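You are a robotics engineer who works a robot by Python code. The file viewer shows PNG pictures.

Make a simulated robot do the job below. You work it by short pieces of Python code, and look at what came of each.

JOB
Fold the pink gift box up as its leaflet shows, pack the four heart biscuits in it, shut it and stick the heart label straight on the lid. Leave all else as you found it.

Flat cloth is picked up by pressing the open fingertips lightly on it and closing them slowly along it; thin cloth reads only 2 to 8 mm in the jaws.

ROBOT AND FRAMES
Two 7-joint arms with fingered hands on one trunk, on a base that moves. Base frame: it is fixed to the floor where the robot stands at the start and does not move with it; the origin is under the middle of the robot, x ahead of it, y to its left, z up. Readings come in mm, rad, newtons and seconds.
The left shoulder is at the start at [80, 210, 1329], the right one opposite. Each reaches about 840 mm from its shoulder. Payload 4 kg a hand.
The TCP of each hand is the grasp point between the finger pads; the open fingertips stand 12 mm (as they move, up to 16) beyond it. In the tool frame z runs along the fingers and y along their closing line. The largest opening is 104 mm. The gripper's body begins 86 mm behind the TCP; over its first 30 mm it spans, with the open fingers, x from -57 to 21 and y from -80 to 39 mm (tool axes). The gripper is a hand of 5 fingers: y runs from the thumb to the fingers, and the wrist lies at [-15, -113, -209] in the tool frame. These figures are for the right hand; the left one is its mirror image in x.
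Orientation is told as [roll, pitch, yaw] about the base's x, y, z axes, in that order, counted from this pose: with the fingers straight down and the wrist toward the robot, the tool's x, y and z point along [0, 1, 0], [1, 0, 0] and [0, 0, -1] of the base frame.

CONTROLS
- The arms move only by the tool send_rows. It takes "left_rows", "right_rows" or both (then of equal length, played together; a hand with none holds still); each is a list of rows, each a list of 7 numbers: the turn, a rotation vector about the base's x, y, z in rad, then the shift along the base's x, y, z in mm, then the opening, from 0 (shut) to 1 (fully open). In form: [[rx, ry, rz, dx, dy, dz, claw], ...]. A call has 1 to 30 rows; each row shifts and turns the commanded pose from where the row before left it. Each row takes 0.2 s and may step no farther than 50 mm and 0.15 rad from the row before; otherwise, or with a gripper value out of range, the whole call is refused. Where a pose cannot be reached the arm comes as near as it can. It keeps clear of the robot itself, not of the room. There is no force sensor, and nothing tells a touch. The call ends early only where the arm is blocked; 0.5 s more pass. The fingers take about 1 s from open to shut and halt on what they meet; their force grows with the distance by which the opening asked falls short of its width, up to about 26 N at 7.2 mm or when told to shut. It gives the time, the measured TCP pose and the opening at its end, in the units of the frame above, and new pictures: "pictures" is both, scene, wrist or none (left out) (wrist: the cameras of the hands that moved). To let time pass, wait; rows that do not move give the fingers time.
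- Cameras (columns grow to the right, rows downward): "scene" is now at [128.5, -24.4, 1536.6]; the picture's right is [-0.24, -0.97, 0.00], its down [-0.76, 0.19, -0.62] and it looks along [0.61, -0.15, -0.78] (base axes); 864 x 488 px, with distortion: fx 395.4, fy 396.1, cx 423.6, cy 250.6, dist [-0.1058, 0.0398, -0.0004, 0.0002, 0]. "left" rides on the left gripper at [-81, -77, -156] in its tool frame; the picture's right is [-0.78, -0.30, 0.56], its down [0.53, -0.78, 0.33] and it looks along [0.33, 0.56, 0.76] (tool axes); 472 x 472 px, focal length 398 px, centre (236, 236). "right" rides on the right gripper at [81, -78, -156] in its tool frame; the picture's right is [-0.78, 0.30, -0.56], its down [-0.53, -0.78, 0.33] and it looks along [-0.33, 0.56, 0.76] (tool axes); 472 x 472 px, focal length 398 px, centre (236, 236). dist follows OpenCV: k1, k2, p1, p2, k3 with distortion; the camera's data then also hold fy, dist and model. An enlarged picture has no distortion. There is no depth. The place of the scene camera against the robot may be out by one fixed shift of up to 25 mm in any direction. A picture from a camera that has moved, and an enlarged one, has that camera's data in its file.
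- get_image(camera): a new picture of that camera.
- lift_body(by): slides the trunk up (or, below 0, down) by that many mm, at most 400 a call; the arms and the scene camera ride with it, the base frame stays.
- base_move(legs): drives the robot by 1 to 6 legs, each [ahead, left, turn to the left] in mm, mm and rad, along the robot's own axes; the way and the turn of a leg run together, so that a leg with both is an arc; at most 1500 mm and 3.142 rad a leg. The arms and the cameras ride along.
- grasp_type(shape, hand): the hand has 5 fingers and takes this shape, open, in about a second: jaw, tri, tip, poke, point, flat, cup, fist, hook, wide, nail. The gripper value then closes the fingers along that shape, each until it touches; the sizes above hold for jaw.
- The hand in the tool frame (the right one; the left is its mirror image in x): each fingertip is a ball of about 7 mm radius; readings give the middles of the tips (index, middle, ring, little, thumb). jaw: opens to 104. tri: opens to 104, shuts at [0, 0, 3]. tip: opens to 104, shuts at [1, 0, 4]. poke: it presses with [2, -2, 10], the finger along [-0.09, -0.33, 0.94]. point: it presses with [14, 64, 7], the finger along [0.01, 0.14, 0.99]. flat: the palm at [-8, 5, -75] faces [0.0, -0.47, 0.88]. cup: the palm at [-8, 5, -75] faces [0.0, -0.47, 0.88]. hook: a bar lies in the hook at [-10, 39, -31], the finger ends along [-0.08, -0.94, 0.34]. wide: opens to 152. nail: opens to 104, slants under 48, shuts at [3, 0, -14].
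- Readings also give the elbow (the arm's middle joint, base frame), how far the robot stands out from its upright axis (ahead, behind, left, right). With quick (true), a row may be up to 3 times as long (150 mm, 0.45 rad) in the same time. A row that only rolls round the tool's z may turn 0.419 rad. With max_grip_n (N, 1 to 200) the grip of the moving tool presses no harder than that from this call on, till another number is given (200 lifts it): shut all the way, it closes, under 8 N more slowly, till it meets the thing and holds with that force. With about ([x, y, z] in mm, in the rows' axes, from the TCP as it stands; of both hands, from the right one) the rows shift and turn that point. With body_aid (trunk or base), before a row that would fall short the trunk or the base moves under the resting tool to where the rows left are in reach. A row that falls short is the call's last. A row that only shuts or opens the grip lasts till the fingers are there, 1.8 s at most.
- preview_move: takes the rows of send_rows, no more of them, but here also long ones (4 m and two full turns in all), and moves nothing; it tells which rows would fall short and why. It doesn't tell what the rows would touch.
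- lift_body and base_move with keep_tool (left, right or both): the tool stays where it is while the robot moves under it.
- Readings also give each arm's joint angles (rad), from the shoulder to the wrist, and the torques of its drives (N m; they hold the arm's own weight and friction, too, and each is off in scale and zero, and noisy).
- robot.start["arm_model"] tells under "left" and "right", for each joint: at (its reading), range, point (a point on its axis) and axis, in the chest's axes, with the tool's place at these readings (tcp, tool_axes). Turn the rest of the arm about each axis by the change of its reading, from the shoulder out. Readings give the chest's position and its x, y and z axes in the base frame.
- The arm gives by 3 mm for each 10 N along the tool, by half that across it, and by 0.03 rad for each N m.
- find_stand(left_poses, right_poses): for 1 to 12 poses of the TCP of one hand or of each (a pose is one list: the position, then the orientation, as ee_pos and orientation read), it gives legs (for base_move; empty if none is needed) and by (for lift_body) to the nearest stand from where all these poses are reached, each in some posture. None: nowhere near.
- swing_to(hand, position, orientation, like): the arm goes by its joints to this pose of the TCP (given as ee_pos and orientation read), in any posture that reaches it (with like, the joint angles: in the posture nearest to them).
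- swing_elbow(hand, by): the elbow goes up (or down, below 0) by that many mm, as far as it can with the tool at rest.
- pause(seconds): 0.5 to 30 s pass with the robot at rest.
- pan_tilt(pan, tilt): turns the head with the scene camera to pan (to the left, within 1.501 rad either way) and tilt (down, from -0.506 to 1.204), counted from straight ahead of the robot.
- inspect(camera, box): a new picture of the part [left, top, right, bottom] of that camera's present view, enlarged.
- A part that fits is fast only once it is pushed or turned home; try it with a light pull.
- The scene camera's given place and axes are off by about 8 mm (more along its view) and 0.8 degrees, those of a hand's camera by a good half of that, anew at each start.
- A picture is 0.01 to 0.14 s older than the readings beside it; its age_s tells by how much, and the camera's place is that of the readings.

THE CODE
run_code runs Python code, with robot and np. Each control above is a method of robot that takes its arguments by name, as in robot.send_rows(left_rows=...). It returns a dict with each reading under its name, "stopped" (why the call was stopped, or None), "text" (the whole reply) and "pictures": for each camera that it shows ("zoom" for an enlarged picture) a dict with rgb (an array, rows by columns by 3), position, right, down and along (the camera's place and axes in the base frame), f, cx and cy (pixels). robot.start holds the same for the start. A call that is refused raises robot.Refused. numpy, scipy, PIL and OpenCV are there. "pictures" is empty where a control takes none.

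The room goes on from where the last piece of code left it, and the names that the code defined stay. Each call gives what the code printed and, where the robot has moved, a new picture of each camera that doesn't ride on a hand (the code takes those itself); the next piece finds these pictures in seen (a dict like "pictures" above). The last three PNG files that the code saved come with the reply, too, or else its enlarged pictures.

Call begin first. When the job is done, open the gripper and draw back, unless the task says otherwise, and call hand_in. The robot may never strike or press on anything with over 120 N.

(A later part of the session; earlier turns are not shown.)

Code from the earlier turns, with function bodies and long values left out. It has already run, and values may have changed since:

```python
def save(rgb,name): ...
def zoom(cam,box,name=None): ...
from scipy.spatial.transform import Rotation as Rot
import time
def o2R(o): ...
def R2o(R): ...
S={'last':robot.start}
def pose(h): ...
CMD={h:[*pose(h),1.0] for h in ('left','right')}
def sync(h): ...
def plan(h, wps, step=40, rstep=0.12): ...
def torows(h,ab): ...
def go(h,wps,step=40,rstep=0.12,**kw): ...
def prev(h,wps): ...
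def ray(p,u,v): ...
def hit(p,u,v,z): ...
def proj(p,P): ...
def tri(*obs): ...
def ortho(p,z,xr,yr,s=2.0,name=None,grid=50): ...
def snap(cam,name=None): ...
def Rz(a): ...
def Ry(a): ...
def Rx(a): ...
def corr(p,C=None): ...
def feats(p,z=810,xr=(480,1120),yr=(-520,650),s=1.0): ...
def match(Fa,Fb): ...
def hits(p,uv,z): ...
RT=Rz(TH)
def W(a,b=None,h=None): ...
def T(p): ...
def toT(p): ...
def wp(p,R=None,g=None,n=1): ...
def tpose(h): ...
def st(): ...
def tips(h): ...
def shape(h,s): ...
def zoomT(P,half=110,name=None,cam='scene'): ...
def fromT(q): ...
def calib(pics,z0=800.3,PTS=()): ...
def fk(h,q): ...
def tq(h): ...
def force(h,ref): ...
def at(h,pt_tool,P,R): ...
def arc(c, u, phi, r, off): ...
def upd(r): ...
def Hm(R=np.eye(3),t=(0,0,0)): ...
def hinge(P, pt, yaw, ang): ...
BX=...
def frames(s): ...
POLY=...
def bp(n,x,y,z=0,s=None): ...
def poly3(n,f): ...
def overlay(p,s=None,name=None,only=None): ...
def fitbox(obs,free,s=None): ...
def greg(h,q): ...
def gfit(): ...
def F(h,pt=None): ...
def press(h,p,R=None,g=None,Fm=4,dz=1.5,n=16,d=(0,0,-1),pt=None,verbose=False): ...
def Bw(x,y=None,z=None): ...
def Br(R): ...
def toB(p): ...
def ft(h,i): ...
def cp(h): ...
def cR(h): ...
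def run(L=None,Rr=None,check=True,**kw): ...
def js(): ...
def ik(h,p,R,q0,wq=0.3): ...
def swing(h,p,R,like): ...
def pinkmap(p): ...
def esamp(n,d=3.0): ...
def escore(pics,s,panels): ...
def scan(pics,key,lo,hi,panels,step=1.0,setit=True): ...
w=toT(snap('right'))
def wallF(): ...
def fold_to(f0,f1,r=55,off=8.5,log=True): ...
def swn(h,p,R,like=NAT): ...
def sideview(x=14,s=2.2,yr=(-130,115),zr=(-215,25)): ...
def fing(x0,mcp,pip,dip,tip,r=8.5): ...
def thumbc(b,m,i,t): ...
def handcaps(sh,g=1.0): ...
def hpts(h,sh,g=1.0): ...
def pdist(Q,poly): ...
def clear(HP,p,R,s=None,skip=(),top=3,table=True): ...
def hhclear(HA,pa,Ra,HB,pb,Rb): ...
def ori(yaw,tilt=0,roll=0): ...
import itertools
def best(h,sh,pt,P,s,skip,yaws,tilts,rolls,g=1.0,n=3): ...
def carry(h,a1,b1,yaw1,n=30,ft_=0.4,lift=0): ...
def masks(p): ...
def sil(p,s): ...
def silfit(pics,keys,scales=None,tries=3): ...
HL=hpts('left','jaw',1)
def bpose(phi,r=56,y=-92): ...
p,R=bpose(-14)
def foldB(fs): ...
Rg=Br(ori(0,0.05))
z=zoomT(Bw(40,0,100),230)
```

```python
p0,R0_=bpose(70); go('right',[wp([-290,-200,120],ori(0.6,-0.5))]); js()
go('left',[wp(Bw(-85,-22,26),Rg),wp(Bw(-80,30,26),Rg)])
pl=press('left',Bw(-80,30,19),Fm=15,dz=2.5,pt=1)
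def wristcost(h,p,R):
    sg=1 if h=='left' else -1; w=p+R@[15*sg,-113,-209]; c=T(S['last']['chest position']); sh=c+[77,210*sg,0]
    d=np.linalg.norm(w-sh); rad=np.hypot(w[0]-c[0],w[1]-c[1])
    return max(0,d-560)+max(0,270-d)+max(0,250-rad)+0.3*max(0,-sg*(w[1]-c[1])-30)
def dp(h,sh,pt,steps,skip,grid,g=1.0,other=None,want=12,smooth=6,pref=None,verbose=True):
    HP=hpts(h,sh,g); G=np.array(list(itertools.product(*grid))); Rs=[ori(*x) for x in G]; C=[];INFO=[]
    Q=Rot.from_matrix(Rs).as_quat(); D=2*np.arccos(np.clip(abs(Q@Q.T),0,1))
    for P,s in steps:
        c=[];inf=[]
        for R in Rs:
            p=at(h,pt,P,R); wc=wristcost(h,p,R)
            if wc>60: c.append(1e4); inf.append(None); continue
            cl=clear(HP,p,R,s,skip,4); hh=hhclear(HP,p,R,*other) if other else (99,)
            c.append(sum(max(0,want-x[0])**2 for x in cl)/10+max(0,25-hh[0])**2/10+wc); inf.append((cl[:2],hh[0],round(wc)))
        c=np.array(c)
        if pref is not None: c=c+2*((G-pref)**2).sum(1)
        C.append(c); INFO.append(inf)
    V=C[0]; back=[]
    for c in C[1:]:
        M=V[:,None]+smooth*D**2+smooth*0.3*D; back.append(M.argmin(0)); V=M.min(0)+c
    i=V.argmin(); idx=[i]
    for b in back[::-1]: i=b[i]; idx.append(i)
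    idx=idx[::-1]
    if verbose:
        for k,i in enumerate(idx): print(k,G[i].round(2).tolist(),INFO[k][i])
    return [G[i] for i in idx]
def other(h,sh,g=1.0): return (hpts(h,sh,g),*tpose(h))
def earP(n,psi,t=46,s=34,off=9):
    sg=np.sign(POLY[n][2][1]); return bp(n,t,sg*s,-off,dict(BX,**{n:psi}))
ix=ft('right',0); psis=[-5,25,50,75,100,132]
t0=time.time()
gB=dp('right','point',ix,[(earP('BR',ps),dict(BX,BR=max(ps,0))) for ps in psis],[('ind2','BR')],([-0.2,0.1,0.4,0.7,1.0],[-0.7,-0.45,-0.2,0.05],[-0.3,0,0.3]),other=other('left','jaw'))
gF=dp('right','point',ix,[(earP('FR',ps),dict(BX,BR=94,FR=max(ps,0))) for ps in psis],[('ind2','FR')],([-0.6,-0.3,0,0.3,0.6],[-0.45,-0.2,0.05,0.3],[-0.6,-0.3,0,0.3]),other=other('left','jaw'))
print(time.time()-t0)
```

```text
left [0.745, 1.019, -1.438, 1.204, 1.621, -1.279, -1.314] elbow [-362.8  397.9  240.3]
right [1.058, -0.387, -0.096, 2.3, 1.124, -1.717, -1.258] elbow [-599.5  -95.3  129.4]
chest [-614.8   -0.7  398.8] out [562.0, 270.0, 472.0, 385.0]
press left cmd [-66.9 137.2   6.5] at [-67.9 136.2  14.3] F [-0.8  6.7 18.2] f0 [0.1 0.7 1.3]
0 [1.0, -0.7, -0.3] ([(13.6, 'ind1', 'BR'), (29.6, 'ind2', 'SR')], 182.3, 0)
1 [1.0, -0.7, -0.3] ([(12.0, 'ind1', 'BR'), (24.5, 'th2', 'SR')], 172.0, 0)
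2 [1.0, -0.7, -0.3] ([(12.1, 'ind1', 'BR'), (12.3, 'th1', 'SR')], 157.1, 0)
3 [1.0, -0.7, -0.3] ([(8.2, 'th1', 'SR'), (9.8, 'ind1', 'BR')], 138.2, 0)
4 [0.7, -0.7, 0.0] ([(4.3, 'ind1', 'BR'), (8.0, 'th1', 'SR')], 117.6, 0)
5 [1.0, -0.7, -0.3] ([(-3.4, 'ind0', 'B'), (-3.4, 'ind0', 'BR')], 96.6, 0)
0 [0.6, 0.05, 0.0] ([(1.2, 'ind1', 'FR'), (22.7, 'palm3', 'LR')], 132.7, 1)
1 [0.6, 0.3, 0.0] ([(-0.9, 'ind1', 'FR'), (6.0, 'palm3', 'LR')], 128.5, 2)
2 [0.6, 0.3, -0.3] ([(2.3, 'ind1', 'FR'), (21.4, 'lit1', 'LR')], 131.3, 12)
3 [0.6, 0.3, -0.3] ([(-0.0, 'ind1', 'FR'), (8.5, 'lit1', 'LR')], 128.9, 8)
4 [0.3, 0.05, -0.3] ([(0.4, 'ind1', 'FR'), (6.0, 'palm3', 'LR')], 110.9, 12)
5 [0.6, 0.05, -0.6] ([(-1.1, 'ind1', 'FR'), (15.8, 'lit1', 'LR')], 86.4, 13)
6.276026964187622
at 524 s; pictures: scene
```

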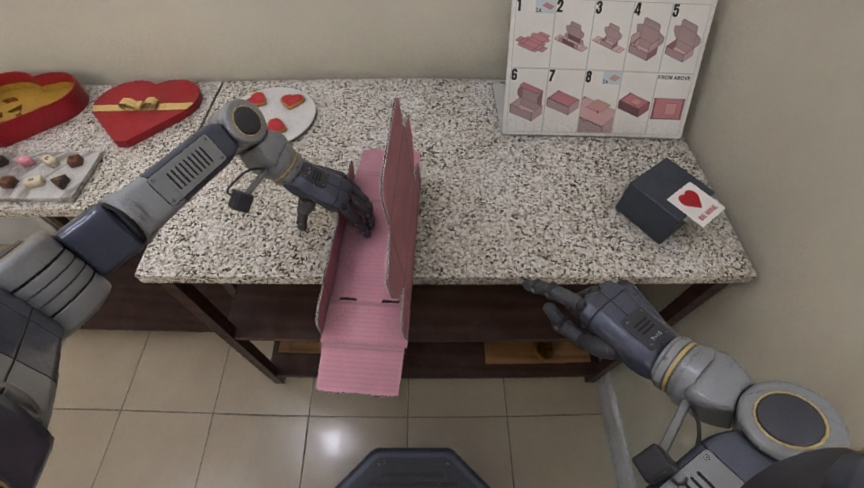

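```python
swn('right',[-240,-230,140],ori(0.6,-0.3),[0.6,0.3,-0.3,2.2,0.8,-1.7,-0.6]); js()
r=upd(robot.swing_elbow(hand='right',by=40)); js()
def wristcost(h,p,R):
    sg=1 if h=='left' else -1; w=p+R@[15*sg,-113,-209]; c=T(S['last']['chest position']); sh=c+[77,210*sg,0]
    d=np.linalg.norm(w-sh); rad=np.hypot(w[0]-c[0],w[1]-c[1])
    return max(0,d-570)+max(0,250-d)+0.3*max(0,215-rad)+0.1*max(0,-sg*(w[1]-c[1])-30)
psis=[-5,25,50,75,100,118,134]
gB=dp('right','point',ix,[(earP('BR',ps,48,38),dict(BX,BR=max(ps,0))) for ps in psis],[('ind2','BR')],([0.2,0.4,0.6,0.8,1.0],[-0.7,-0.55,-0.4,-0.2],[-0.3,0,0.3]),other=other('left','jaw'))
gF=dp('right','point',ix,[(earP('FR',ps,48,42),dict(BX,BR=94,FR=max(ps,0))) for ps in psis],[('ind2','FR')],([-0.3,0,0.2,0.4,0.6],[-0.45,-0.2,0.05,0.3],[-0.9,-0.6,-0.3,0]),other=other('left','jaw'))
```

```text
swing right [0.79, 0.04, -0.12, 2.23, 0.91, -1.76, -0.84] 0.0 elbow [-543.7 -205.5   98.5]
left [0.548, 1.082, -1.347, 0.918, 1.682, -1.297, -1.424] elbow [-324.7  362.5  254.3]
right [0.918, 0.035, -0.248, 2.232, 0.916, -1.758, -0.843] elbow [-542.5 -205.7   99. ]
chest [-614.4    0.1  398.4] out [612.0, 270.0, 437.0, 397.0]
left [0.548, 1.082, -1.347, 0.922, 1.682, -1.297, -1.424] elbow [-321.5  364.3  251.3]
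right [-0.726, 0.349, 1.567, 2.234, 0.663, -2.011, -1.105] elbow [-470.9 -126.5  116.2]
chest [-614.2    0.1  398.5] out [612.0, 270.0, 437.0, 399.0]
0 [1.0, -0.7, -0.3] ([(13.8, 'ind1', 'BR'), (33.5, 'ind2', 'SR')], 184.3, 0)
1 [1.0, -0.7, -0.3] ([(12.0, 'ind1', 'BR'), (27.6, 'th2', 'SR')], 173.5, 0)
2 [1.0, -0.7, -0.3] ([(12.1, 'ind1', 'BR'), (15.2, 'th1', 'SR')], 158.1, 0)
3 [1.0, -0.7, -0.3] ([(9.8, 'ind1', 'BR'), (11.9, 'th1', 'SR')], 138.4, 0)
4 [0.8, -0.55, -0.3] ([(6.5, 'ind1', 'BR'), (10.1, 'mid0', 'LR')], 116.9, 0)
5 [0.6, -0.7, -0.3] ([(6.0, 'ind1', 'BR'), (7.2, 'th0', 'SR')], 103.2, 6)
6 [0.2, -0.7, -0.3] ([(6.6, 'ind1', 'BR'), (8.0, 'th0', 'SR')], 93.5, 15)
0 [0.6, 0.05, -0.3] ([(6.9, 'ind1', 'FR'), (36.8, 'ind2', 'SR')], 128.5, 5)
1 [0.6, 0.05, -0.3] ([(3.3, 'ind1', 'FR'), (33.4, 'ind2', 'SR')], 146.2, 3)
2 [0.6, 0.05, -0.3] ([(3.2, 'ind1', 'FR'), (15.9, 'palm3', 'LR')], 147.9, 1)
3 [0.6, 0.05, -0.6] ([(6.1, 'ind1', 'FR'), (15.7, 'lit1', 'LR')], 131.8, 6)
4 [0.6, 0.05, -0.9] ([(5.4, 'ind1', 'FR'), (8.0, 'ind2', 'BR')], 111.8, 8)
5 [0.4, -0.2, -0.6] ([(3.1, 'ind1', 'FR'), (12.1, 'ind2', 'BR')], 96.3, 7)
6 [0.6, -0.2, -0.6] ([(2.2, 'ind1', 'FR'), (5.6, 'lit1', 'LR')], 84.1, 2)
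at 530 s; pictures: scene
```

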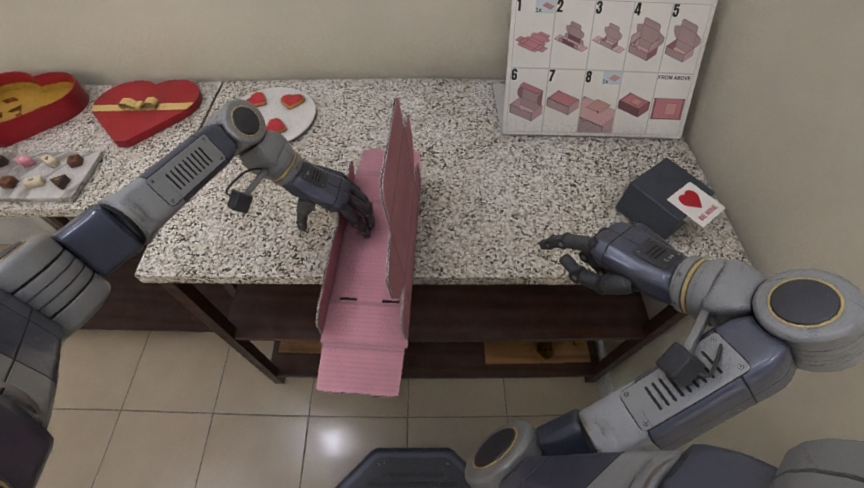

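```python
swn('right',[-170,-250,160],ori(0.7,-0.2),[0.9,0.7,-0.8,2.0,1.1,-1.6,-0.5]); js(); st(); print(F('left',1))
z=zoomT(Bw(0,-60,50),200); silfit([z],['a','b','yaw','B','F'],[2,2,1,3,3]); overlay(z,name='a.png');
```

```text
swing right [1.13, 0.52, -0.74, 1.94, 1.06, -1.63, -0.6] 0.0 elbow [-490.3 -338.3  131.6]
left [0.55, 1.082, -1.347, 0.923, 1.682, -1.297, -1.422] elbow [-321.5  364.3  251.3]
right [1.459, 0.82, -1.244, 1.958, 1.285, -1.302, -0.457] elbow [-530.2 -425.3  187.2]
chest [-615.     0.3  398.7] out [612.0, 270.0, 436.0, 495.0]
left T [-67.2 135.4  15.2] ori [0.007, 0.014, -1.639] gap 95.1 jaw | err [-0.3 -1.7  8.7] rot err 0.037
right T [-169.8 -250.3  159.8] ori [-0.005, -0.201, 0.701] gap 0.1 point | err [0. 0. 0.] rot err 0.000
t 537.4 stopped None
[-1.6  7.7 18.5]
{'a': -103.3, 'b': 58.1, 'yaw': -93.5, 'B': 98.0, 'F': 94.7}
at 538 s; pictures: scene, a.png
```

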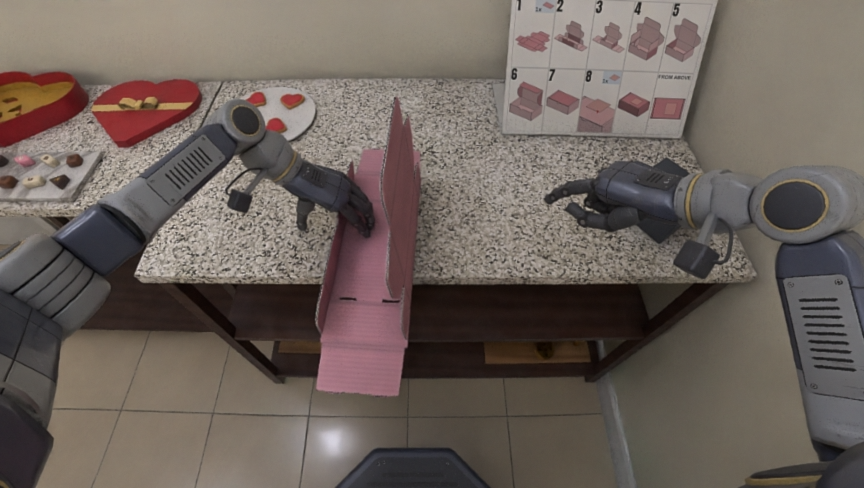

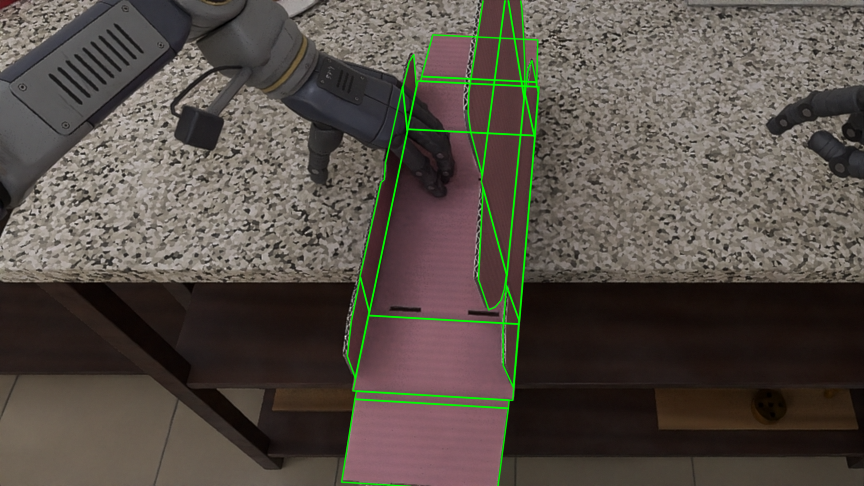

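```python
def earpath(n,gs,psis,t,s,sB,ptl,h='right'):
    gs=np.array(gs)
    def f(ps):
        R=ori(*[np.interp(ps,psis,gs[:,k]) for k in range(3)]); sg=np.sign(POLY[n][2][1])
        w=n[0]; ang=np.interp(ps,[0,30],[BX[w],min(BX[w],sB)])
        return at(h,ptl,bp(n,t,sg*s,-9,dict(BX,**{n:ps,w:ang})),R),R
    return f
ix=ft('right',0)
gB=[[1.0,-0.6,-0.3]]*4+[[0.8,-0.55,-0.3],[0.6,-0.55,-0.3],[0.35,-0.55,-0.3]]
fB=earpath('BR',gB,psis,48,38,93,ix)
HR=hpts('right','point')
for ps in (75,100,118,135): print(clear(HR,*fB(ps),dict(BX,B=93,BR=ps),[('ind2','BR')],2))
p,R=fB(-10); go('right',[wp(p+[-10,-50,40],R),wp(p,R)])
for ps in (10,30,50,70,90,105,120,130):
    go('right',[wp(*fB(ps),None,3)]); print(ps,F('right',0),tips('right')[0]-(fB(ps)[0]+fB(ps)[1]@ix))
z=zoomT(Bw(0,-90,40),110); overlay(z,dict(BX,BR=128,B=93),name='a.png')
go('right',[wp(*fB(ps)) for ps in (120,110,100,90,80,70)]); js()
z=zoomT(Bw(0,-90,40),110); w=toT(snap('right')); BX['B']=93; print(scan([z],'BR',60,120,['BR']),scan([w],'BR',60,120,['BR'])); overlay(z,name='b.png'); overlay(w,name='c.png');
```

```text
[(8.8, 'ind1', 'BR'), (22.0, 'th1', 'SR')]
[(5.4, 'mid0', 'LR'), (6.7, 'ind1', 'BR')]
[(0.1, 'mid0', 'LR'), (5.6, 'ind1', 'BR')]
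[(-4.0, 'ring0', 'LR'), (5.1, 'ind1', 'BR')]
10 [ 0.7 -0.4 -0.3] [1.4 0.5 1.3]
30 [ 0.2 -1.5 -0.6] [-0.5 -2.3  0.4]
50 [-1.9 -2.9 -0.4] [-1.5 -2.2  0.9]
70 [-4.1 -4.1  0.6] [-2.8 -0.8  1.1]
90 [-1.7 -1.   0.3] [ 0.9 -0.3  2.8]
105 [ 0.2  0.6 -0.4] [-1.2 -0.1 -0.9]
Traceback (most recent call last):
  File "code71", line 16, in <module>
    go('right',[wp(*fB(ps),None,3)]); print(ps,F('right',0),tips('right')[0]-(fB(ps)[0]+fB(ps)[1]@ix))
    ~~^^^^^^^^^^^^^^^^^^^^^^^^^^^^^^
  File "code4", line 60, in go
    return run(L=ab,**kw) if h=='left' else run(Rr=ab,**kw)
                                            ~~~^^^^^^^^^^^^
  File "code39", line 12, in run
    if 'fall short' in t or 'every row' not in t: raise RuntimeError(t.split('\n')[0][:500])
                                                  ^^^^^^^^^^^^^^^^^^^^^^^^^^^^^^^^^^^^^^^^^^
RuntimeError: right hand would fall short: row 2, 3 (row 2: the arm would meet the robot's body; short by 2.0 mm and 0.052 rad; another posture of the arm reaches the last pose; with body_aid the robot looks for a place from which the rows are in reach)
at 550 s; pictures: scene
```

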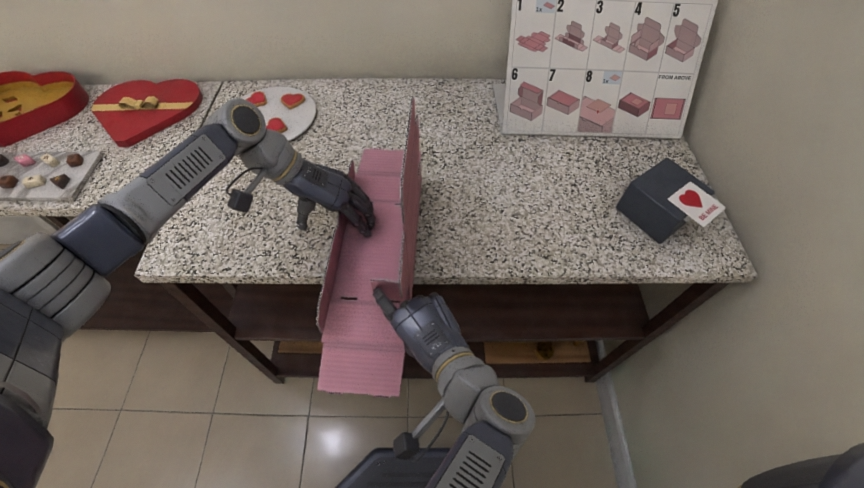

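```python
js(); z=zoomT(Bw(0,-90,40),100); w=toT(snap('right')); silfit([zoomT(Bw(0,0,100),230)],['B','Lid'],[3,3]); print(scan([z],'BR',60,130,['BR']),scan([w],'BR',60,130,['BR'])); save(z['rgb'],'b.png'); overlay(w,name='c.png');
```

```text
left [0.548, 1.084, -1.346, 0.923, 1.682, -1.295, -1.419] elbow [-321.9  364.1  252.2]
right [1.312, -1.122, -0.569, 1.901, 0.878, -1.025, -2.354] elbow [-620.7   53.5  281.7]
chest [-614.4    1.3  397.1] out [612.0, 270.0, 437.0, 290.0]
{'B': 93.1, 'Lid': -2.7}
(106.0, 0.25) (69.0, -0.0)
at 552 s; pictures: b.png, c.png
```

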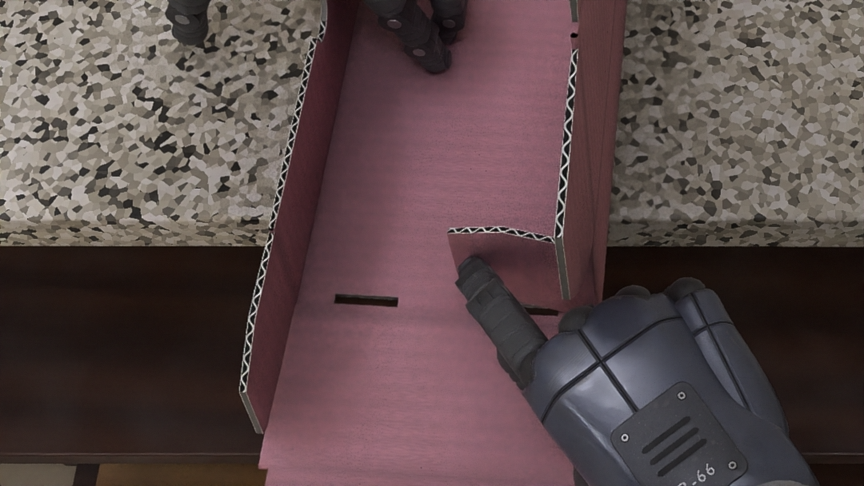

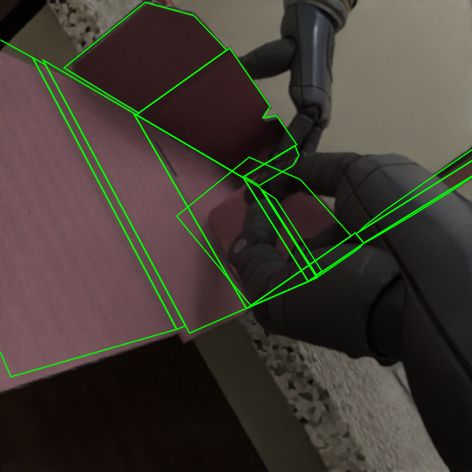

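```python
go('right',[wp(*fB(ps)) for ps in (95,85,75,65,55)])
p,R=fB(55); go('right',[wp(p+[-15,-70,30],R),wp([-230,-250,120],ori(0.8,-0.4))]); js()
go('left',[wp(cp('left')+[0,0,25]),wp(cp('left')+[0,0,100])]); go('left',[wp([-60,230,160],ori(-1.0))])
z=zoomT(Bw(0,-90,40),100); print(scan([z],'BR',60,130,['BR'])); overlay(z,name='b.png')
r=upd(robot.base_move(legs=[[-80,0,0]],keep_tool='both')); sync('left'); sync('right'); js(); st()
```

```text
left [0.548, 1.082, -1.347, 0.922, 1.681, -1.295, -1.421] elbow [-321.9  364.1  252.2]
right [1.436, 0.138, -0.698, 1.991, 1.178, -1.766, -1.07] elbow [-542.8 -237.6   99.2]
chest [-614.3   -0.1  399. ] out [612.0, 270.0, 436.0, 455.0]
(79.0, 0.25)
left [0.667, 1.332, -1.21, 0.923, 1.639, -1.262, -0.862] elbow [-400.5  403.3  325.9]
right [1.234, 0.384, -0.771, 1.77, 1.222, -1.494, -0.965] elbow [-595.1 -307.4  115.7]
chest [-692.1   -1.   400.1] out [712.0, 270.0, 477.0, 455.0]
left T [-59.2 227.5 157.6] ori [-0.001, 0.001, -1.001] gap 95.1 jaw | err [0. 0. 0.] rot err 0.000
right T [-229.8 -251.4  119. ] ori [0.01, -0.398, 0.799] gap 0.1 point | err [0. 0. 0.] rot err 0.000
t 564.1 stopped None
at 564 s; pictures: scene, b.png
```

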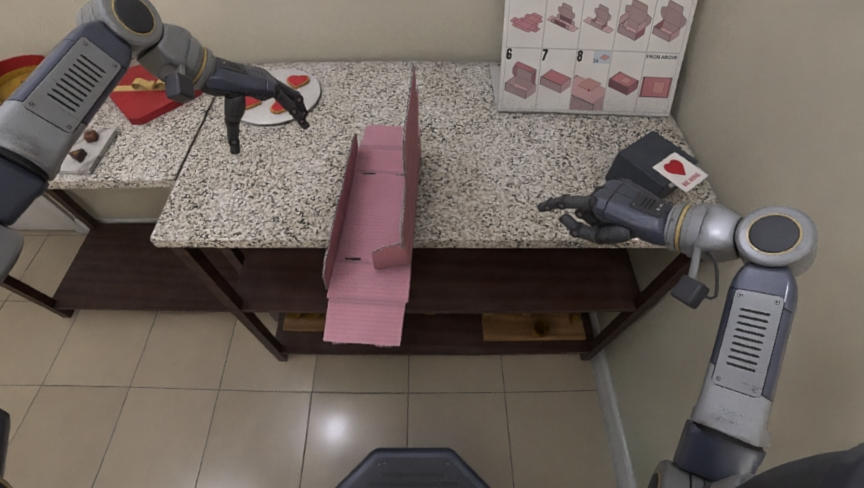

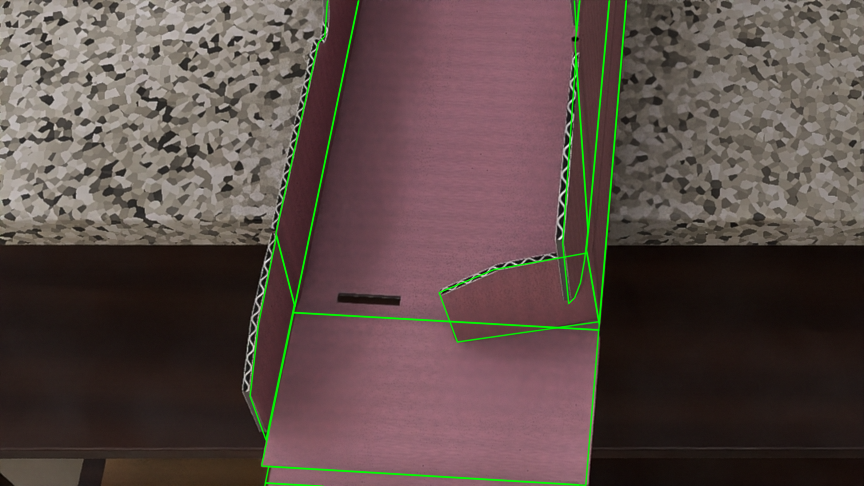

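```python
z=zoomT(Bw(0,0,80),230); silfit([z],['a','b','yaw','B','F'],[2,2,1,3,3])
Rg=ori(-1.3,0.06); mL=ft('left',1); HL=hpts('left','jaw')
P=at('left',mL,Bw(-16,38,9),Rg); print(clear(HL,P,Rg,None,[('ind2','base'),('mid2','base'),('ring2','base'),('ind2','table'),('mid2','table'),('ring2','table')],4))
go('left',[wp(P+[0,0,110],Rg),wp(P+[0,0,20],Rg)]); pl=press('left',P+[0,0,8],Fm=15,dz=2.5,pt=1)
fB=earpath('BR',[[0.9,-0.6,-0.3]]*3+[[0.7,-0.6,-0.2],[0.5,-0.6,-0.2],[0.35,-0.6,-0.2],[0.2,-0.65,-0.2]],psis,48,38,93,ix)
for ps in (75,100,118,132): print(clear(HR,*fB(ps),dict(BX,B=93,BR=ps),[('ind2','BR')],2))
p,R=fB(60); go('right',[wp(p+[-20,-70,30],R),wp(p,R)])
go('right',[wp(*fB(ps)) for ps in (70,80,90,100,110,118,124,129)]); print(F('right',0)); js()
z=zoomT(Bw(0,-90,40),110); print(scan([z],'BR',60,150,['BR'])); overlay(z,name='a.png')
go('right',[wp(*fB(ps)) for ps in (120,110,100,90,80,70)])
z=zoomT(Bw(0,-90,40),110);  print(scan([z],'BR',60,120,['BR'])); overlay(z,name='b.png');
```

```text
{'a': -102.1, 'b': 57.7, 'yaw': -93.4, 'B': 92.9, 'F': 94.5}
[(9.4, 'th2', 'table'), (10.1, 'lit0', 'F'), (17.2, 'mid1', 'base'), (36.2, 'lit0', 'FL')]
press left cmd [-89.6 125.2   4.3] at [-89.  125.5  15.6] F [-3.3  4.3 16.9] f0 [-0.6  0.8  1.4]
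[(9.3, 'ind1', 'BR'), (22.8, 'th1', 'SR')]
[(7.8, 'ind1', 'BR'), (15.1, 'ring0', 'LR')]
[(6.5, 'ind1', 'BR'), (7.3, 'ring0', 'LR')]
[(5.8, 'ind1', 'BR'), (6.3, 'ring0', 'LR')]
[ 0.2  0.6 -0. ]
left [0.445, 1.105, -1.288, 0.787, 1.62, -1.122, -1.168] elbow [-382.8  340.7  259.9]
right [1.325, -1.056, -0.846, 1.573, 1.573, -0.403, -2.773] elbow [-691.    45.8  259.3]
chest [-694.7    1.2  399.3] out [671.0, 270.0, 414.0, 292.0]
(130.0, 0.29)
(92.0, 0.32)
at 584 s; pictures: scene, a.png, b.png
```

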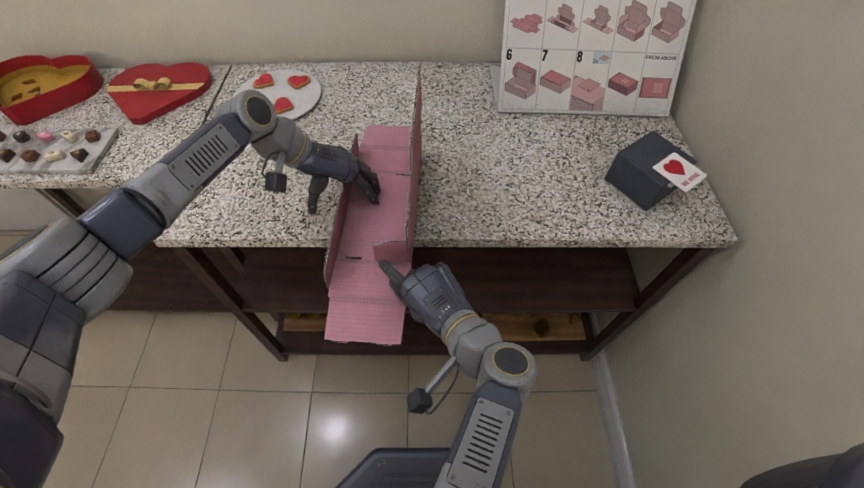

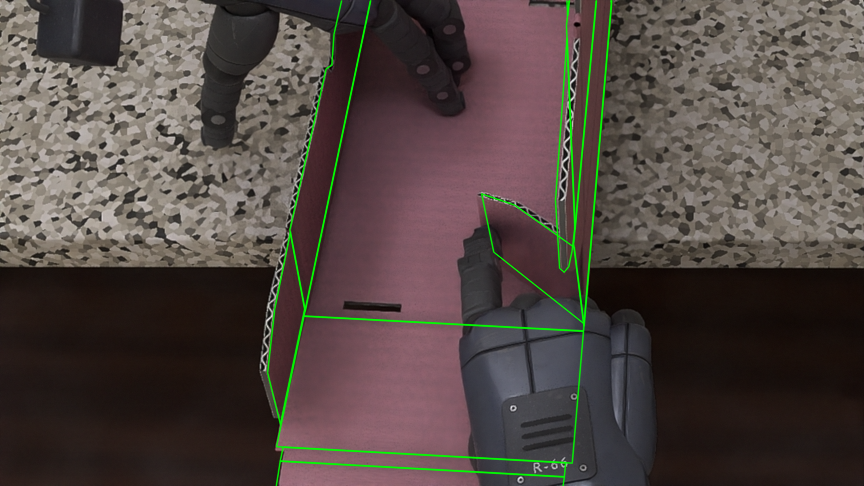

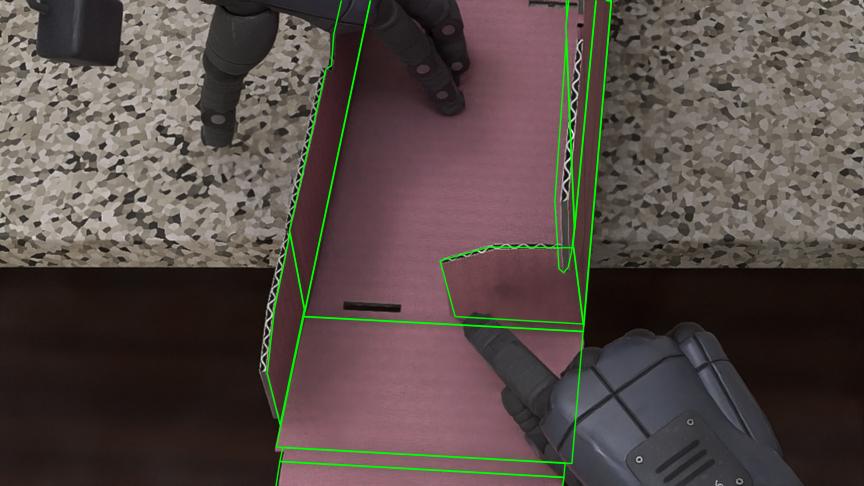

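```python
go('right',[wp(cp('right')+[-30,-50,20]),wp([-290,-150,110],ori(0.6,-0.3))]); js()
BX['B']=92
gF=dp('right','point',ix,[(earP('FR',ps,48,42),dict(BX,F=93,FR=max(ps,0))) for ps in psis],[('ind2','FR')],([-0.6,-0.3,0,0.3,0.6],[-0.45,-0.2,0.05,0.3],[-0.9,-0.6,-0.3,0]),other=other('left','jaw'),pref=np.array([0.3,0,-0.2]))
```

```text
left [0.445, 1.105, -1.288, 0.787, 1.62, -1.121, -1.168] elbow [-386.2  343.   262.4]
right [1.646, -0.358, -1.201, 2.208, 0.499, -1.602, -1.002] elbow [-624.4  -98.7  121.5]
chest [-694.3    0.7  399.5] out [671.0, 270.0, 414.0, 317.0]
0 [0.6, -0.2, -0.6] ([(6.7, 'ind1', 'FR'), (37.1, 'ind2', 'SR')], 96.4, 7)
1 [0.6, -0.2, -0.6] ([(5.5, 'ind1', 'FR'), (33.6, 'ind2', 'SR')], 111.0, 5)
2 [0.6, -0.2, -0.6] ([(7.4, 'ind1', 'FR'), (32.2, 'ind2', 'SR')], 116.2, 3)
3 [0.6, -0.45, -0.6] ([(9.8, 'ind1', 'FR'), (25.3, 'ind2', 'BR')], 126.3, 0)
4 [0.6, -0.45, -0.6] ([(9.7, 'ind1', 'FR'), (11.7, 'ind2', 'BR')], 106.1, 0)
5 [0.6, -0.45, -0.6] ([(8.4, 'ind1', 'FR'), (12.7, 'ind1', 'BR')], 91.0, 0)
6 [0.3, -0.45, -0.3] ([(6.2, 'ind1', 'FR'), (8.1, 'mid0', 'BR')], 78.3, 1)
at 588 s; pictures: scene
```

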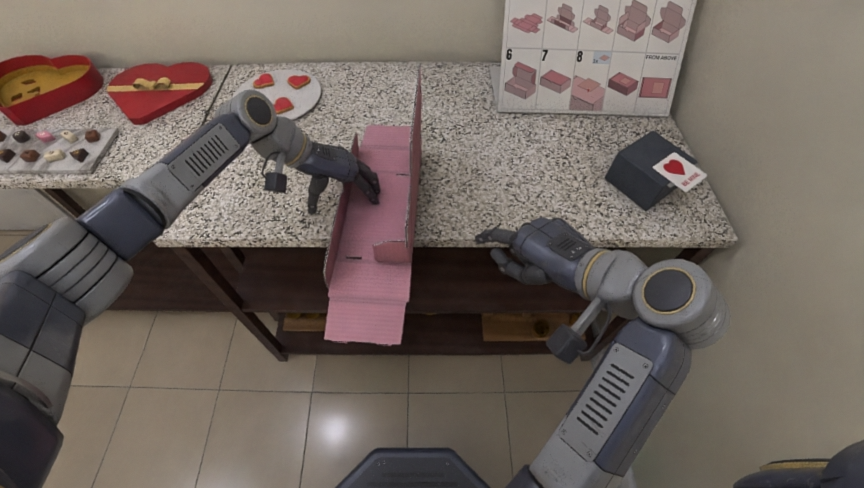

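```python
fF=earpath('FR',gF,psis,48,42,93,ix)
p,R=fF(-15)
for ps in (-15,50,100,130):
    q,e,el=ik('right',*fF(ps),[0.2,0.6,-0.8,1.6,0.5,-1.0,0]); print(q.round(2).tolist(),round(e,1),el)
go('right',[wp([-290,-120,150],ori(0.6,-0.2))])
swn('right',[-280,-60,170],ori(0.6,-0.2,-0.2),[0.4,0.6,-0.8,1.8,0.6,-1.2,0]); js()
print(prev('right',[wp(p+[-50,0,80],R),wp(p,R)]+[wp(*fF(ps)) for ps in (10,30,50,70,90,110,130)])[:300])
```

```text
[-0.31, 0.51, -1.19, 1.53, -0.54, -1.57, 0.69] 0.0 [-478.2 -184.5  134.3]
[-0.06, 0.29, -1.21, 1.68, -0.69, -1.44, 0.53] 0.0 [-537.  -222.9  110.6]
[0.01, 0.0, -0.99, 1.62, -1.11, -0.94, 0.68] 0.0 [-627.1 -225.5  100.1]
[0.02, 0.22, -1.12, 1.56, -0.87, -1.14, 0.9] 0.0 [-560.7 -227.8  105.3]
swing right [0.47, 0.35, -0.98, 2.26, 0.12, -1.6, 0.02] 0.0 elbow [-541.3 -265.6  114.9]
left [0.445, 1.103, -1.29, 0.787, 1.618, -1.121, -1.168] elbow [-386.2  343.   262.4]
right [0.757, 0.733, -1.431, 2.271, 0.302, -1.513, 0.428] elbow [-481.8 -359.6  176. ]
chest [-692.5   -0.1  399.8] out [671.0, 270.0, 413.0, 434.0]
every row is in reach
right fingertips at the last pose, as now bent (base frame): [[539.0, 127.0, 841.0], [462.0, 82.0, 866.0], [462.0, 68.0, 875.0], [463.0, 58.0, 882.0], [498.0, 120.0, 848.0]]
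at 594 s; pictures: scene
```

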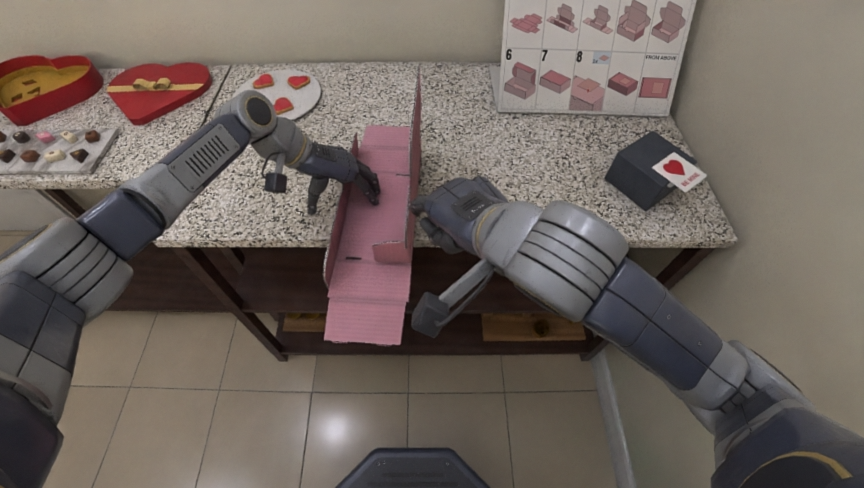

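```python
def HPof(h,g=None): return hpts(h,S['last'][h+'_shape'],CMD[h][2] if g is None else g)
def tclear(h,wps,skip=()):
    ab=plan(h,wps,15,0.1); o='left' if h=='right' else 'right'; OH=(HPof(o),*tpose(o)); worst=((999,),); wh=(999,)
    for i,(p,R,g) in enumerate(ab):
        HP=HPof(h,g); c=clear(HP,T(p),RT.T@R,None,skip,1)[0]; d=hhclear(HP,T(p),RT.T@R,*OH)
        if c[0]<worst[0][0]: worst=(c,i,len(ab))
        if d[0]<wh[0]: wh=d
    return worst,wh
def safe(h,wps,m=8,skip=(),**kw):
    w,wh=tclear(h,wps,skip); print('clearance',w,wh)
    if w[0][0]<m or wh[0]<10: raise RuntimeError('too close')
    return go(h,wps,**kw)
print(clear(HR,*tpose('right')),tips('right')[0])
safe('right',[wp([-310,-85,170]),wp([-370,-70,160])],m=-5)
safe('right',[wp(p+[-70,0,70],R),wp(p+[0,10,0],R),wp(p,R)],m=3); js()
for ps in (10,30,50,70,90,105,120,131):
    go('right',[wp(*fF(ps),None,3)]); print(ps,F('right',0),tips('right')[0]-(fF(ps)[0]+fF(ps)[1]@ix))
z=zoomT(Bw(0,-90,40),110); BX['F']=92; print(scan([z],'FR',60,150,['FR'])); overlay(z,name='a.png')
go('right',[wp(*fF(ps)) for ps in (120,110,100,90,80,70)]); go('right',[wp(cp('right')+[-70,0,20])])
z=zoomT(Bw(0,-90,40),110);  print(scan([z],'F',85,100,['F']),scan([z],'FR',60,120,['FR']),scan([z],'BR',60,120,['BR'])); overlay(z,name='b.png');
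```

```text
[(3.8, 'ind2', 'LR'), (25.1, 'ind2', 'Lid'), (33.5, 'ind2', 'Tk')] [-235.2  -14.7  179.4]
clearance ((12.9, 'ind2', 'LR'), 0, 8) (177.3, 'ind2', 'cam0')
Traceback (most recent call last):
  File "code77", line 15, in <module>
    safe('right',[wp([-310,-85,170]),wp([-370,-70,160])],m=-5)
    ~~~~^^^^^^^^^^^^^^^^^^^^^^^^^^^^^^^^^^^^^^^^^^^^^^^^^^^^^^
  File "code77", line 13, in safe
    return go(h,wps,**kw)
  File "code4", line 60, in go
    return run(L=ab,**kw) if h=='left' else run(Rr=ab,**kw)
                                            ~~~^^^^^^^^^^^^
  File "code39", line 12, in run
    if 'fall short' in t or 'every row' not in t: raise RuntimeError(t.split('\n')[0][:500])
                                                  ^^^^^^^^^^^^^^^^^^^^^^^^^^^^^^^^^^^^^^^^^^
RuntimeError: right hand would fall short: row 3 (row 3: the arm would meet the robot's body; short by 9.0 mm and 0.0 rad; the last pose is in reach with the trunk moved by 50.0 mm; with body_aid the robot looks for a place from which the rows are in reach)
at 596 s; pictures: scene
```

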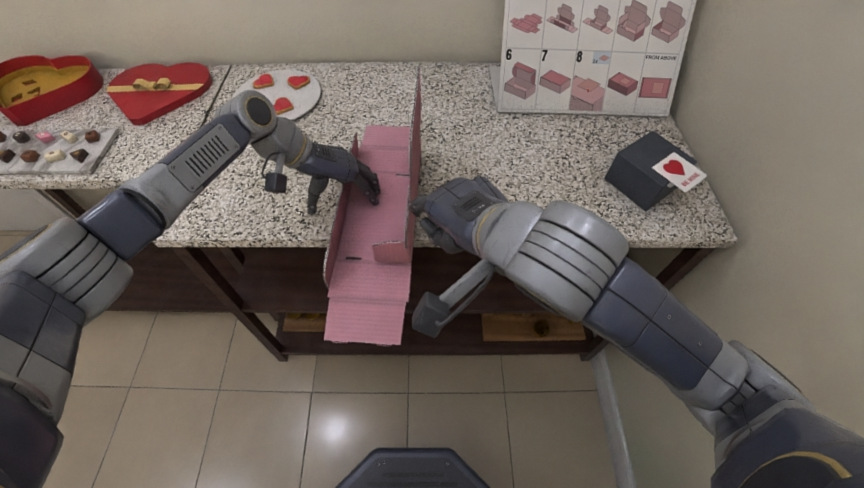

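```python
safe('right',[wp([-305,-80,150]),wp([-335,-70,70],ori(0.6,-0.2,-0.4))],m=-5)
safe('right',[wp([-335,30,60],R),wp(p+[-45,5,20],R),wp(p+[0,10,0],R),wp(p,R)],m=3); js()
for ps in (10,30,50,70,90,105,120,131):
    go('right',[wp(*fF(ps),None,3)]); print(ps,F('right',0),tips('right')[0]-(fF(ps)[0]+fF(ps)[1]@ix))
z=zoomT(Bw(0,-90,40),110); BX['F']=92; print(scan([z],'FR',60,150,['FR'])); overlay(z,name='a.png')
go('right',[wp(*fF(ps)) for ps in (120,110,100,90,80,70)]); go('right',[wp(cp('right')+[-50,-30,0])])
z=zoomT(Bw(0,-90,40),110);  print(scan([z],'F',85,100,['F']),scan([z],'FR',60,120,['FR']),scan([z],'BR',60,120,['BR'])); overlay(z,name='b.png');
```

```text
clearance ((10.9, 'ind2', 'LR'), 0, 9) (175.6, 'ind2', 'cam0')
clearance ((14.3, 'ind2', 'FR'), 17, 18) (85.3, 'palm3', 'cam0')
left [0.445, 1.103, -1.288, 0.785, 1.62, -1.121, -1.168] elbow [-384.9  340.9  258.1]
right [1.187, -0.461, -2.044, 1.524, -1.19, -1.044, 0.246] elbow [-677.3 -104.1  128.1]
chest [-694.     1.8  400.9] out [671.0, 270.0, 414.0, 294.0]
10 [ 0.1  0.8 -0.4] [-1.6 -0.6 -0.4]
30 [-0.9  1.2 -0.6] [-0.5  3.  -0.9]
50 [-0.6  2.3 -0.9] [-1.7  1.  -1.4]
70 [-3.5  1.2  0.4] [-1.5 -0.1 -0.8]
90 [-1.4 -0.2 -0.5] [-0.8 -0.4  0. ]
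105 [-2.3 -0.2 -0.4] [-0.2  1.8 -0.1]
120 [-0.2  0.3 -1. ] [-0.9  2.1  0.8]
131 [-1.4 -1.  -0. ] [-1.7  1.8  0.8]
(137.0, 0.15)
(87.0, 0.26) (92.0, 0.33) (91.0, 0.28)
at 616 s; pictures: scene, a.png, b.png
```

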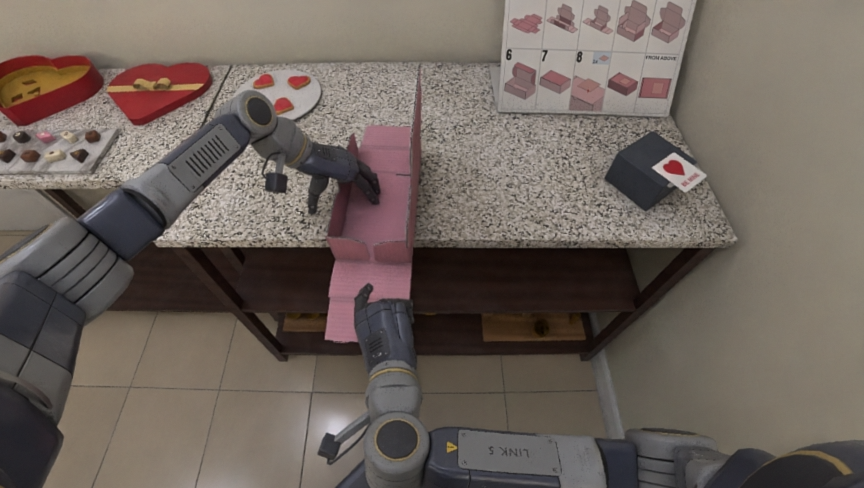

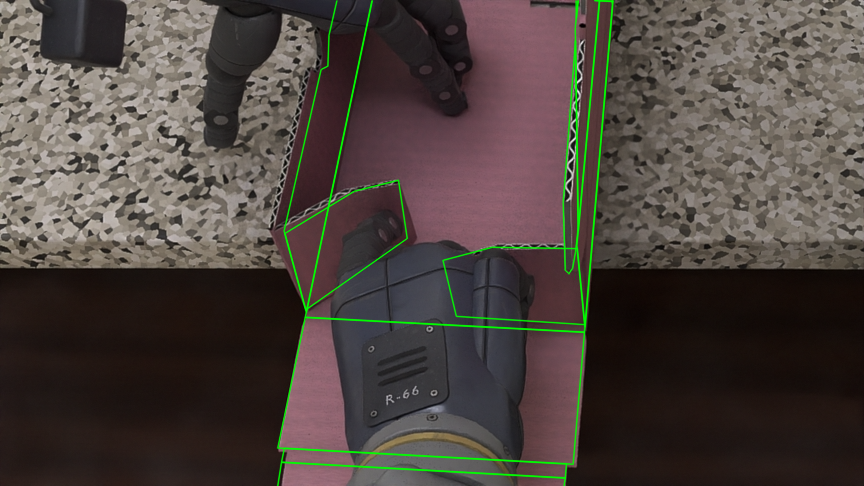

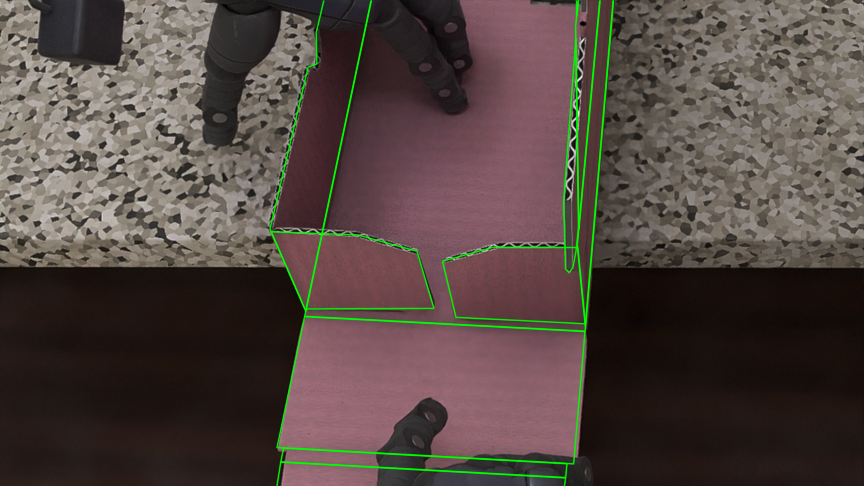

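```python
safe('right',[wp(cp('right')+[0,-150,20]),wp([-290,-230,130],ori(0.7,-0.3))],m=3)
def sideS(n,sig,th=0): return dict(BX,**{n:sig,n+'2':th/2,n+'3':th/2})
sigs=[-8,0,20,40,65,91]
gS=dp('right','point',ix,[(bp('SR',54,35,-9,sideS('SR',sg)),sideS('SR',max(sg,0))) for sg in sigs],[('ind2','SR')],([0.6,0.85,1.1,1.35],[-1.3,-1.1,-0.9,-0.7,-0.5],[-0.3,0,0.3]),other=other('left','jaw'))
print(toB(bp('SR',54,35,-9,sideS('SR',0))))
ths=[0,25,50,75,100,120]
gI=dp('right','point',ix,[(bp('SR3',48,-15,-9,sideS('SR',90,t)),sideS('SR',90,t)) for t in ths],[('ind2','SR3')],([-0.1,0.1,0.3,0.5],[-0.9,-0.6,-0.3,0,0.3],[-0.3,0,0.3]),other=other('left','jaw'),pref=np.array([0.3,-0.2,0]))
```

```text
clearance ((35.3, 'ind2', 'SR'), 0, 20) (175.7, 'ind1', 'cam0')
Traceback (most recent call last):
  File "code79", line 2, in <module>
    safe('right',[wp(cp('right')+[0,-150,20]),wp([-290,-230,130],ori(0.7,-0.3))],m=3)
    ~~~~^^^^^^^^^^^^^^^^^^^^^^^^^^^^^^^^^^^^^^^^^^^^^^^^^^^^^^^^^^^^^^^^^^^^^^^^^^^^^
  File "code77", line 13, in safe
    return go(h,wps,**kw)
  File "code4", line 60, in go
    return run(L=ab,**kw) if h=='left' else run(Rr=ab,**kw)
                                            ~~~^^^^^^^^^^^^
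  File "code39", line 12, in run
    if 'fall short' in t or 'every row' not in t: raise RuntimeError(t.split('\n')[0][:500])
                                                  ^^^^^^^^^^^^^^^^^^^^^^^^^^^^^^^^^^^^^^^^^^
RuntimeError: right hand would fall short: row 4, 5 (row 4: joint 3 at its end (1 is at the shoulder); short by 32.0 mm and 0.0 rad; another posture of the arm reaches the last pose; with body_aid the robot looks for a place from which the rows are in reach)
at 618 s; pictures: scene
```

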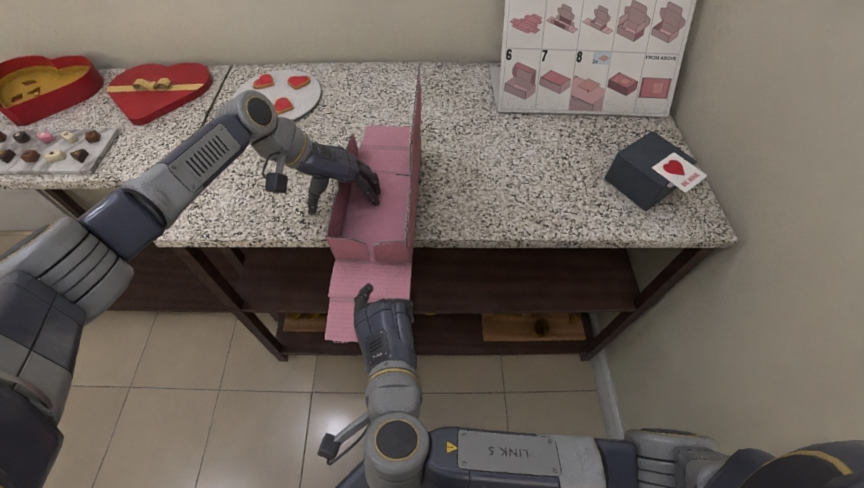

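```python
js(); st()
c0=cp('right')
cands=[[wp(c0+[0,-40,30],ori(0.6,-0.3,-0.2)),wp(c0+[10,-120,40],ori(0.7,-0.3,0.1)),wp([-270,-230,130],ori(0.7,-0.3))],
       [wp(c0+[10,-20,30],ori(0.6,-0.2,0)),wp(c0+[10,-120,40],ori(0.7,-0.2,0.1)),wp([-270,-230,130],ori(0.7,-0.3))]]
for w in cands:
    t=robot.preview_move(right_rows=torows('right',plan('right',w)))['text']; print(t[:200],tclear('right',w))
```

```text
left [0.445, 1.103, -1.288, 0.785, 1.62, -1.119, -1.169] elbow [-384.1  340.5  262. ]
right [0.787, 0.314, -2.239, 1.794, -0.941, -1.408, 0.892] elbow [-551.  -296.9  119. ]
chest [-695.3   -0.8  401.5] out [672.0, 270.0, 413.0, 352.0]
left T [-88.8 125.9  15.8] ori [0.007, 0.022, -1.302] gap 95.1 jaw | err [ 0.8  0.7 11.5] rot err 0.039
right T [-324.    17.1   25.6] ori [-0.599, -0.409, 0.602] gap 95.8 point | err [0.6 2.2 1.6] rot err 0.009
t 616.2 stopped None
every row is in reach
right fingertips at the last pose, as now bent (base frame): [[527.0, -142.0, 949.0], [491.0, -220.0, 982.0], [500.0, -233.0, 988.0], [507.0, -243.0, 991.0], [500.0, -168.0, 965. (((30.4, 'ind1', 'LR'), 6, 21), (169.5, 'ind1', 'cam0'))
every row is in reach
right fingertips at the last pose, as now bent (base frame): [[527.0, -142.0, 949.0], [491.0, -220.0, 982.0], [499.0, -233.0, 988.0], [507.0, -242.0, 991.0], [499.0, -168.0, 965. (((19.1, 'ind0', 'LR'), 8, 24), (161.2, 'ind1', 'cam0'))
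at 621 s; pictures: scene
```

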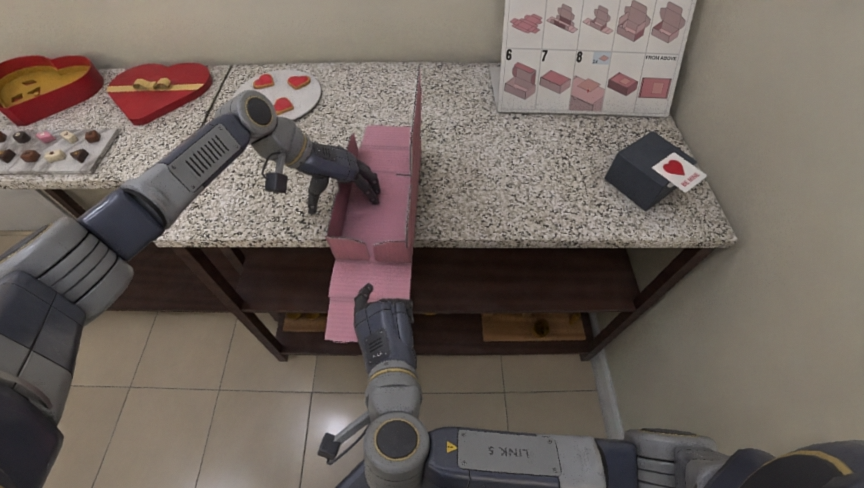

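```python
go('right',cands[0]); js()
def sideS(n,sig,th=0): return dict(BX,**{n:sig,n+'2':th/2,n+'3':th/2})
sigs=[-8,0,20,40,65,91]
print(toB(bp('SR',54,35,-9,sideS('SR',0))))
gS=dp('right','point',ix,[(bp('SR',54,35,-9,sideS('SR',sg)),sideS('SR',max(sg,0))) for sg in sigs],[('ind2','SR')],([0.6,0.85,1.1,1.35],[-1.3,-1.1,-0.9,-0.7,-0.5],[-0.3,0,0.3]),other=other('left','jaw'))
ths=[0,25,50,75,100,120]
gI=dp('right','point',ix,[(bp('SR3',48,-15,-9,sideS('SR',90,t)),sideS('SR',90,t)) for t in ths],[('ind2','SR3')],([-0.1,0.1,0.3,0.5],[-0.9,-0.6,-0.3,0,0.3],[-0.3,0,0.3]),other=other('left','jaw'),pref=np.array([0.3,-0.2,0]))
```

```text
left [0.447, 1.105, -1.29, 0.789, 1.616, -1.119, -1.162] elbow [-387.3  339.2  258.4]
right [1.389, 1.815, -2.204, 2.032, 0.374, 0.112, 1.077] elbow [-574.7 -499.5  484. ]
chest [-694.    -1.7  400.2] out [672.0, 270.0, 413.0, 568.0]
[  35.  -162.    -8.1]
0 [0.85, -1.3, 0.0] ([(4.0, 'ind1', 'SR'), (5.3, 'ind1', 'SR2')], 176.6, 1)
1 [1.1, -1.1, 0.3] ([(-7.3, 'ind1', 'SR'), (6.5, 'ind1', 'SR2')], 173.4, 5)
2 [0.6, -1.3, 0.3] ([(-0.4, 'ind1', 'SR'), (2.3, 'ind1', 'SR2')], 175.5, 0)
3 [0.6, -1.3, -0.3] ([(6.1, 'ind2', 'SR2'), (6.4, 'ind1', 'SR')], 168.3, 0)
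4 [0.6, -1.3, -0.3] ([(7.7, 'ind2', 'SR2'), (11.1, 'ind1', 'SR')], 151.7, 0)
5 [0.6, -1.3, -0.3] ([(3.9, 'ind2', 'BR'), (8.3, 'ind2', 'SR2')], 130.1, 0)
0 [0.3, -0.6, -0.3] ([(10.0, 'ind1', 'SR3'), (13.0, 'lit0', 'LR')], 84.6, 1)
1 [0.3, -0.3, -0.3] ([(8.5, 'lit1', 'LR'), (11.8, 'ind1', 'SR3')], 74.5, 1)
2 [0.3, 0.0, -0.3] ([(13.3, 'ind1', 'SR3'), (13.5, 'lit1', 'LR')], 64.8, 3)
3 [0.3, 0.0, -0.3] ([(13.3, 'lit1', 'LR'), (15.4, 'lit1', 'Lid')], 57.1, 3)
4 [0.3, 0.0, -0.3] ([(13.0, 'lit1', 'LR'), (14.2, 'lit1', 'Lid')], 52.9, 3)
5 [0.5, 0.3, -0.3] ([(13.9, 'ind1', 'SR3'), (15.4, 'lit1', 'Lid')], 53.1, 3)
at 627 s; pictures: scene
```

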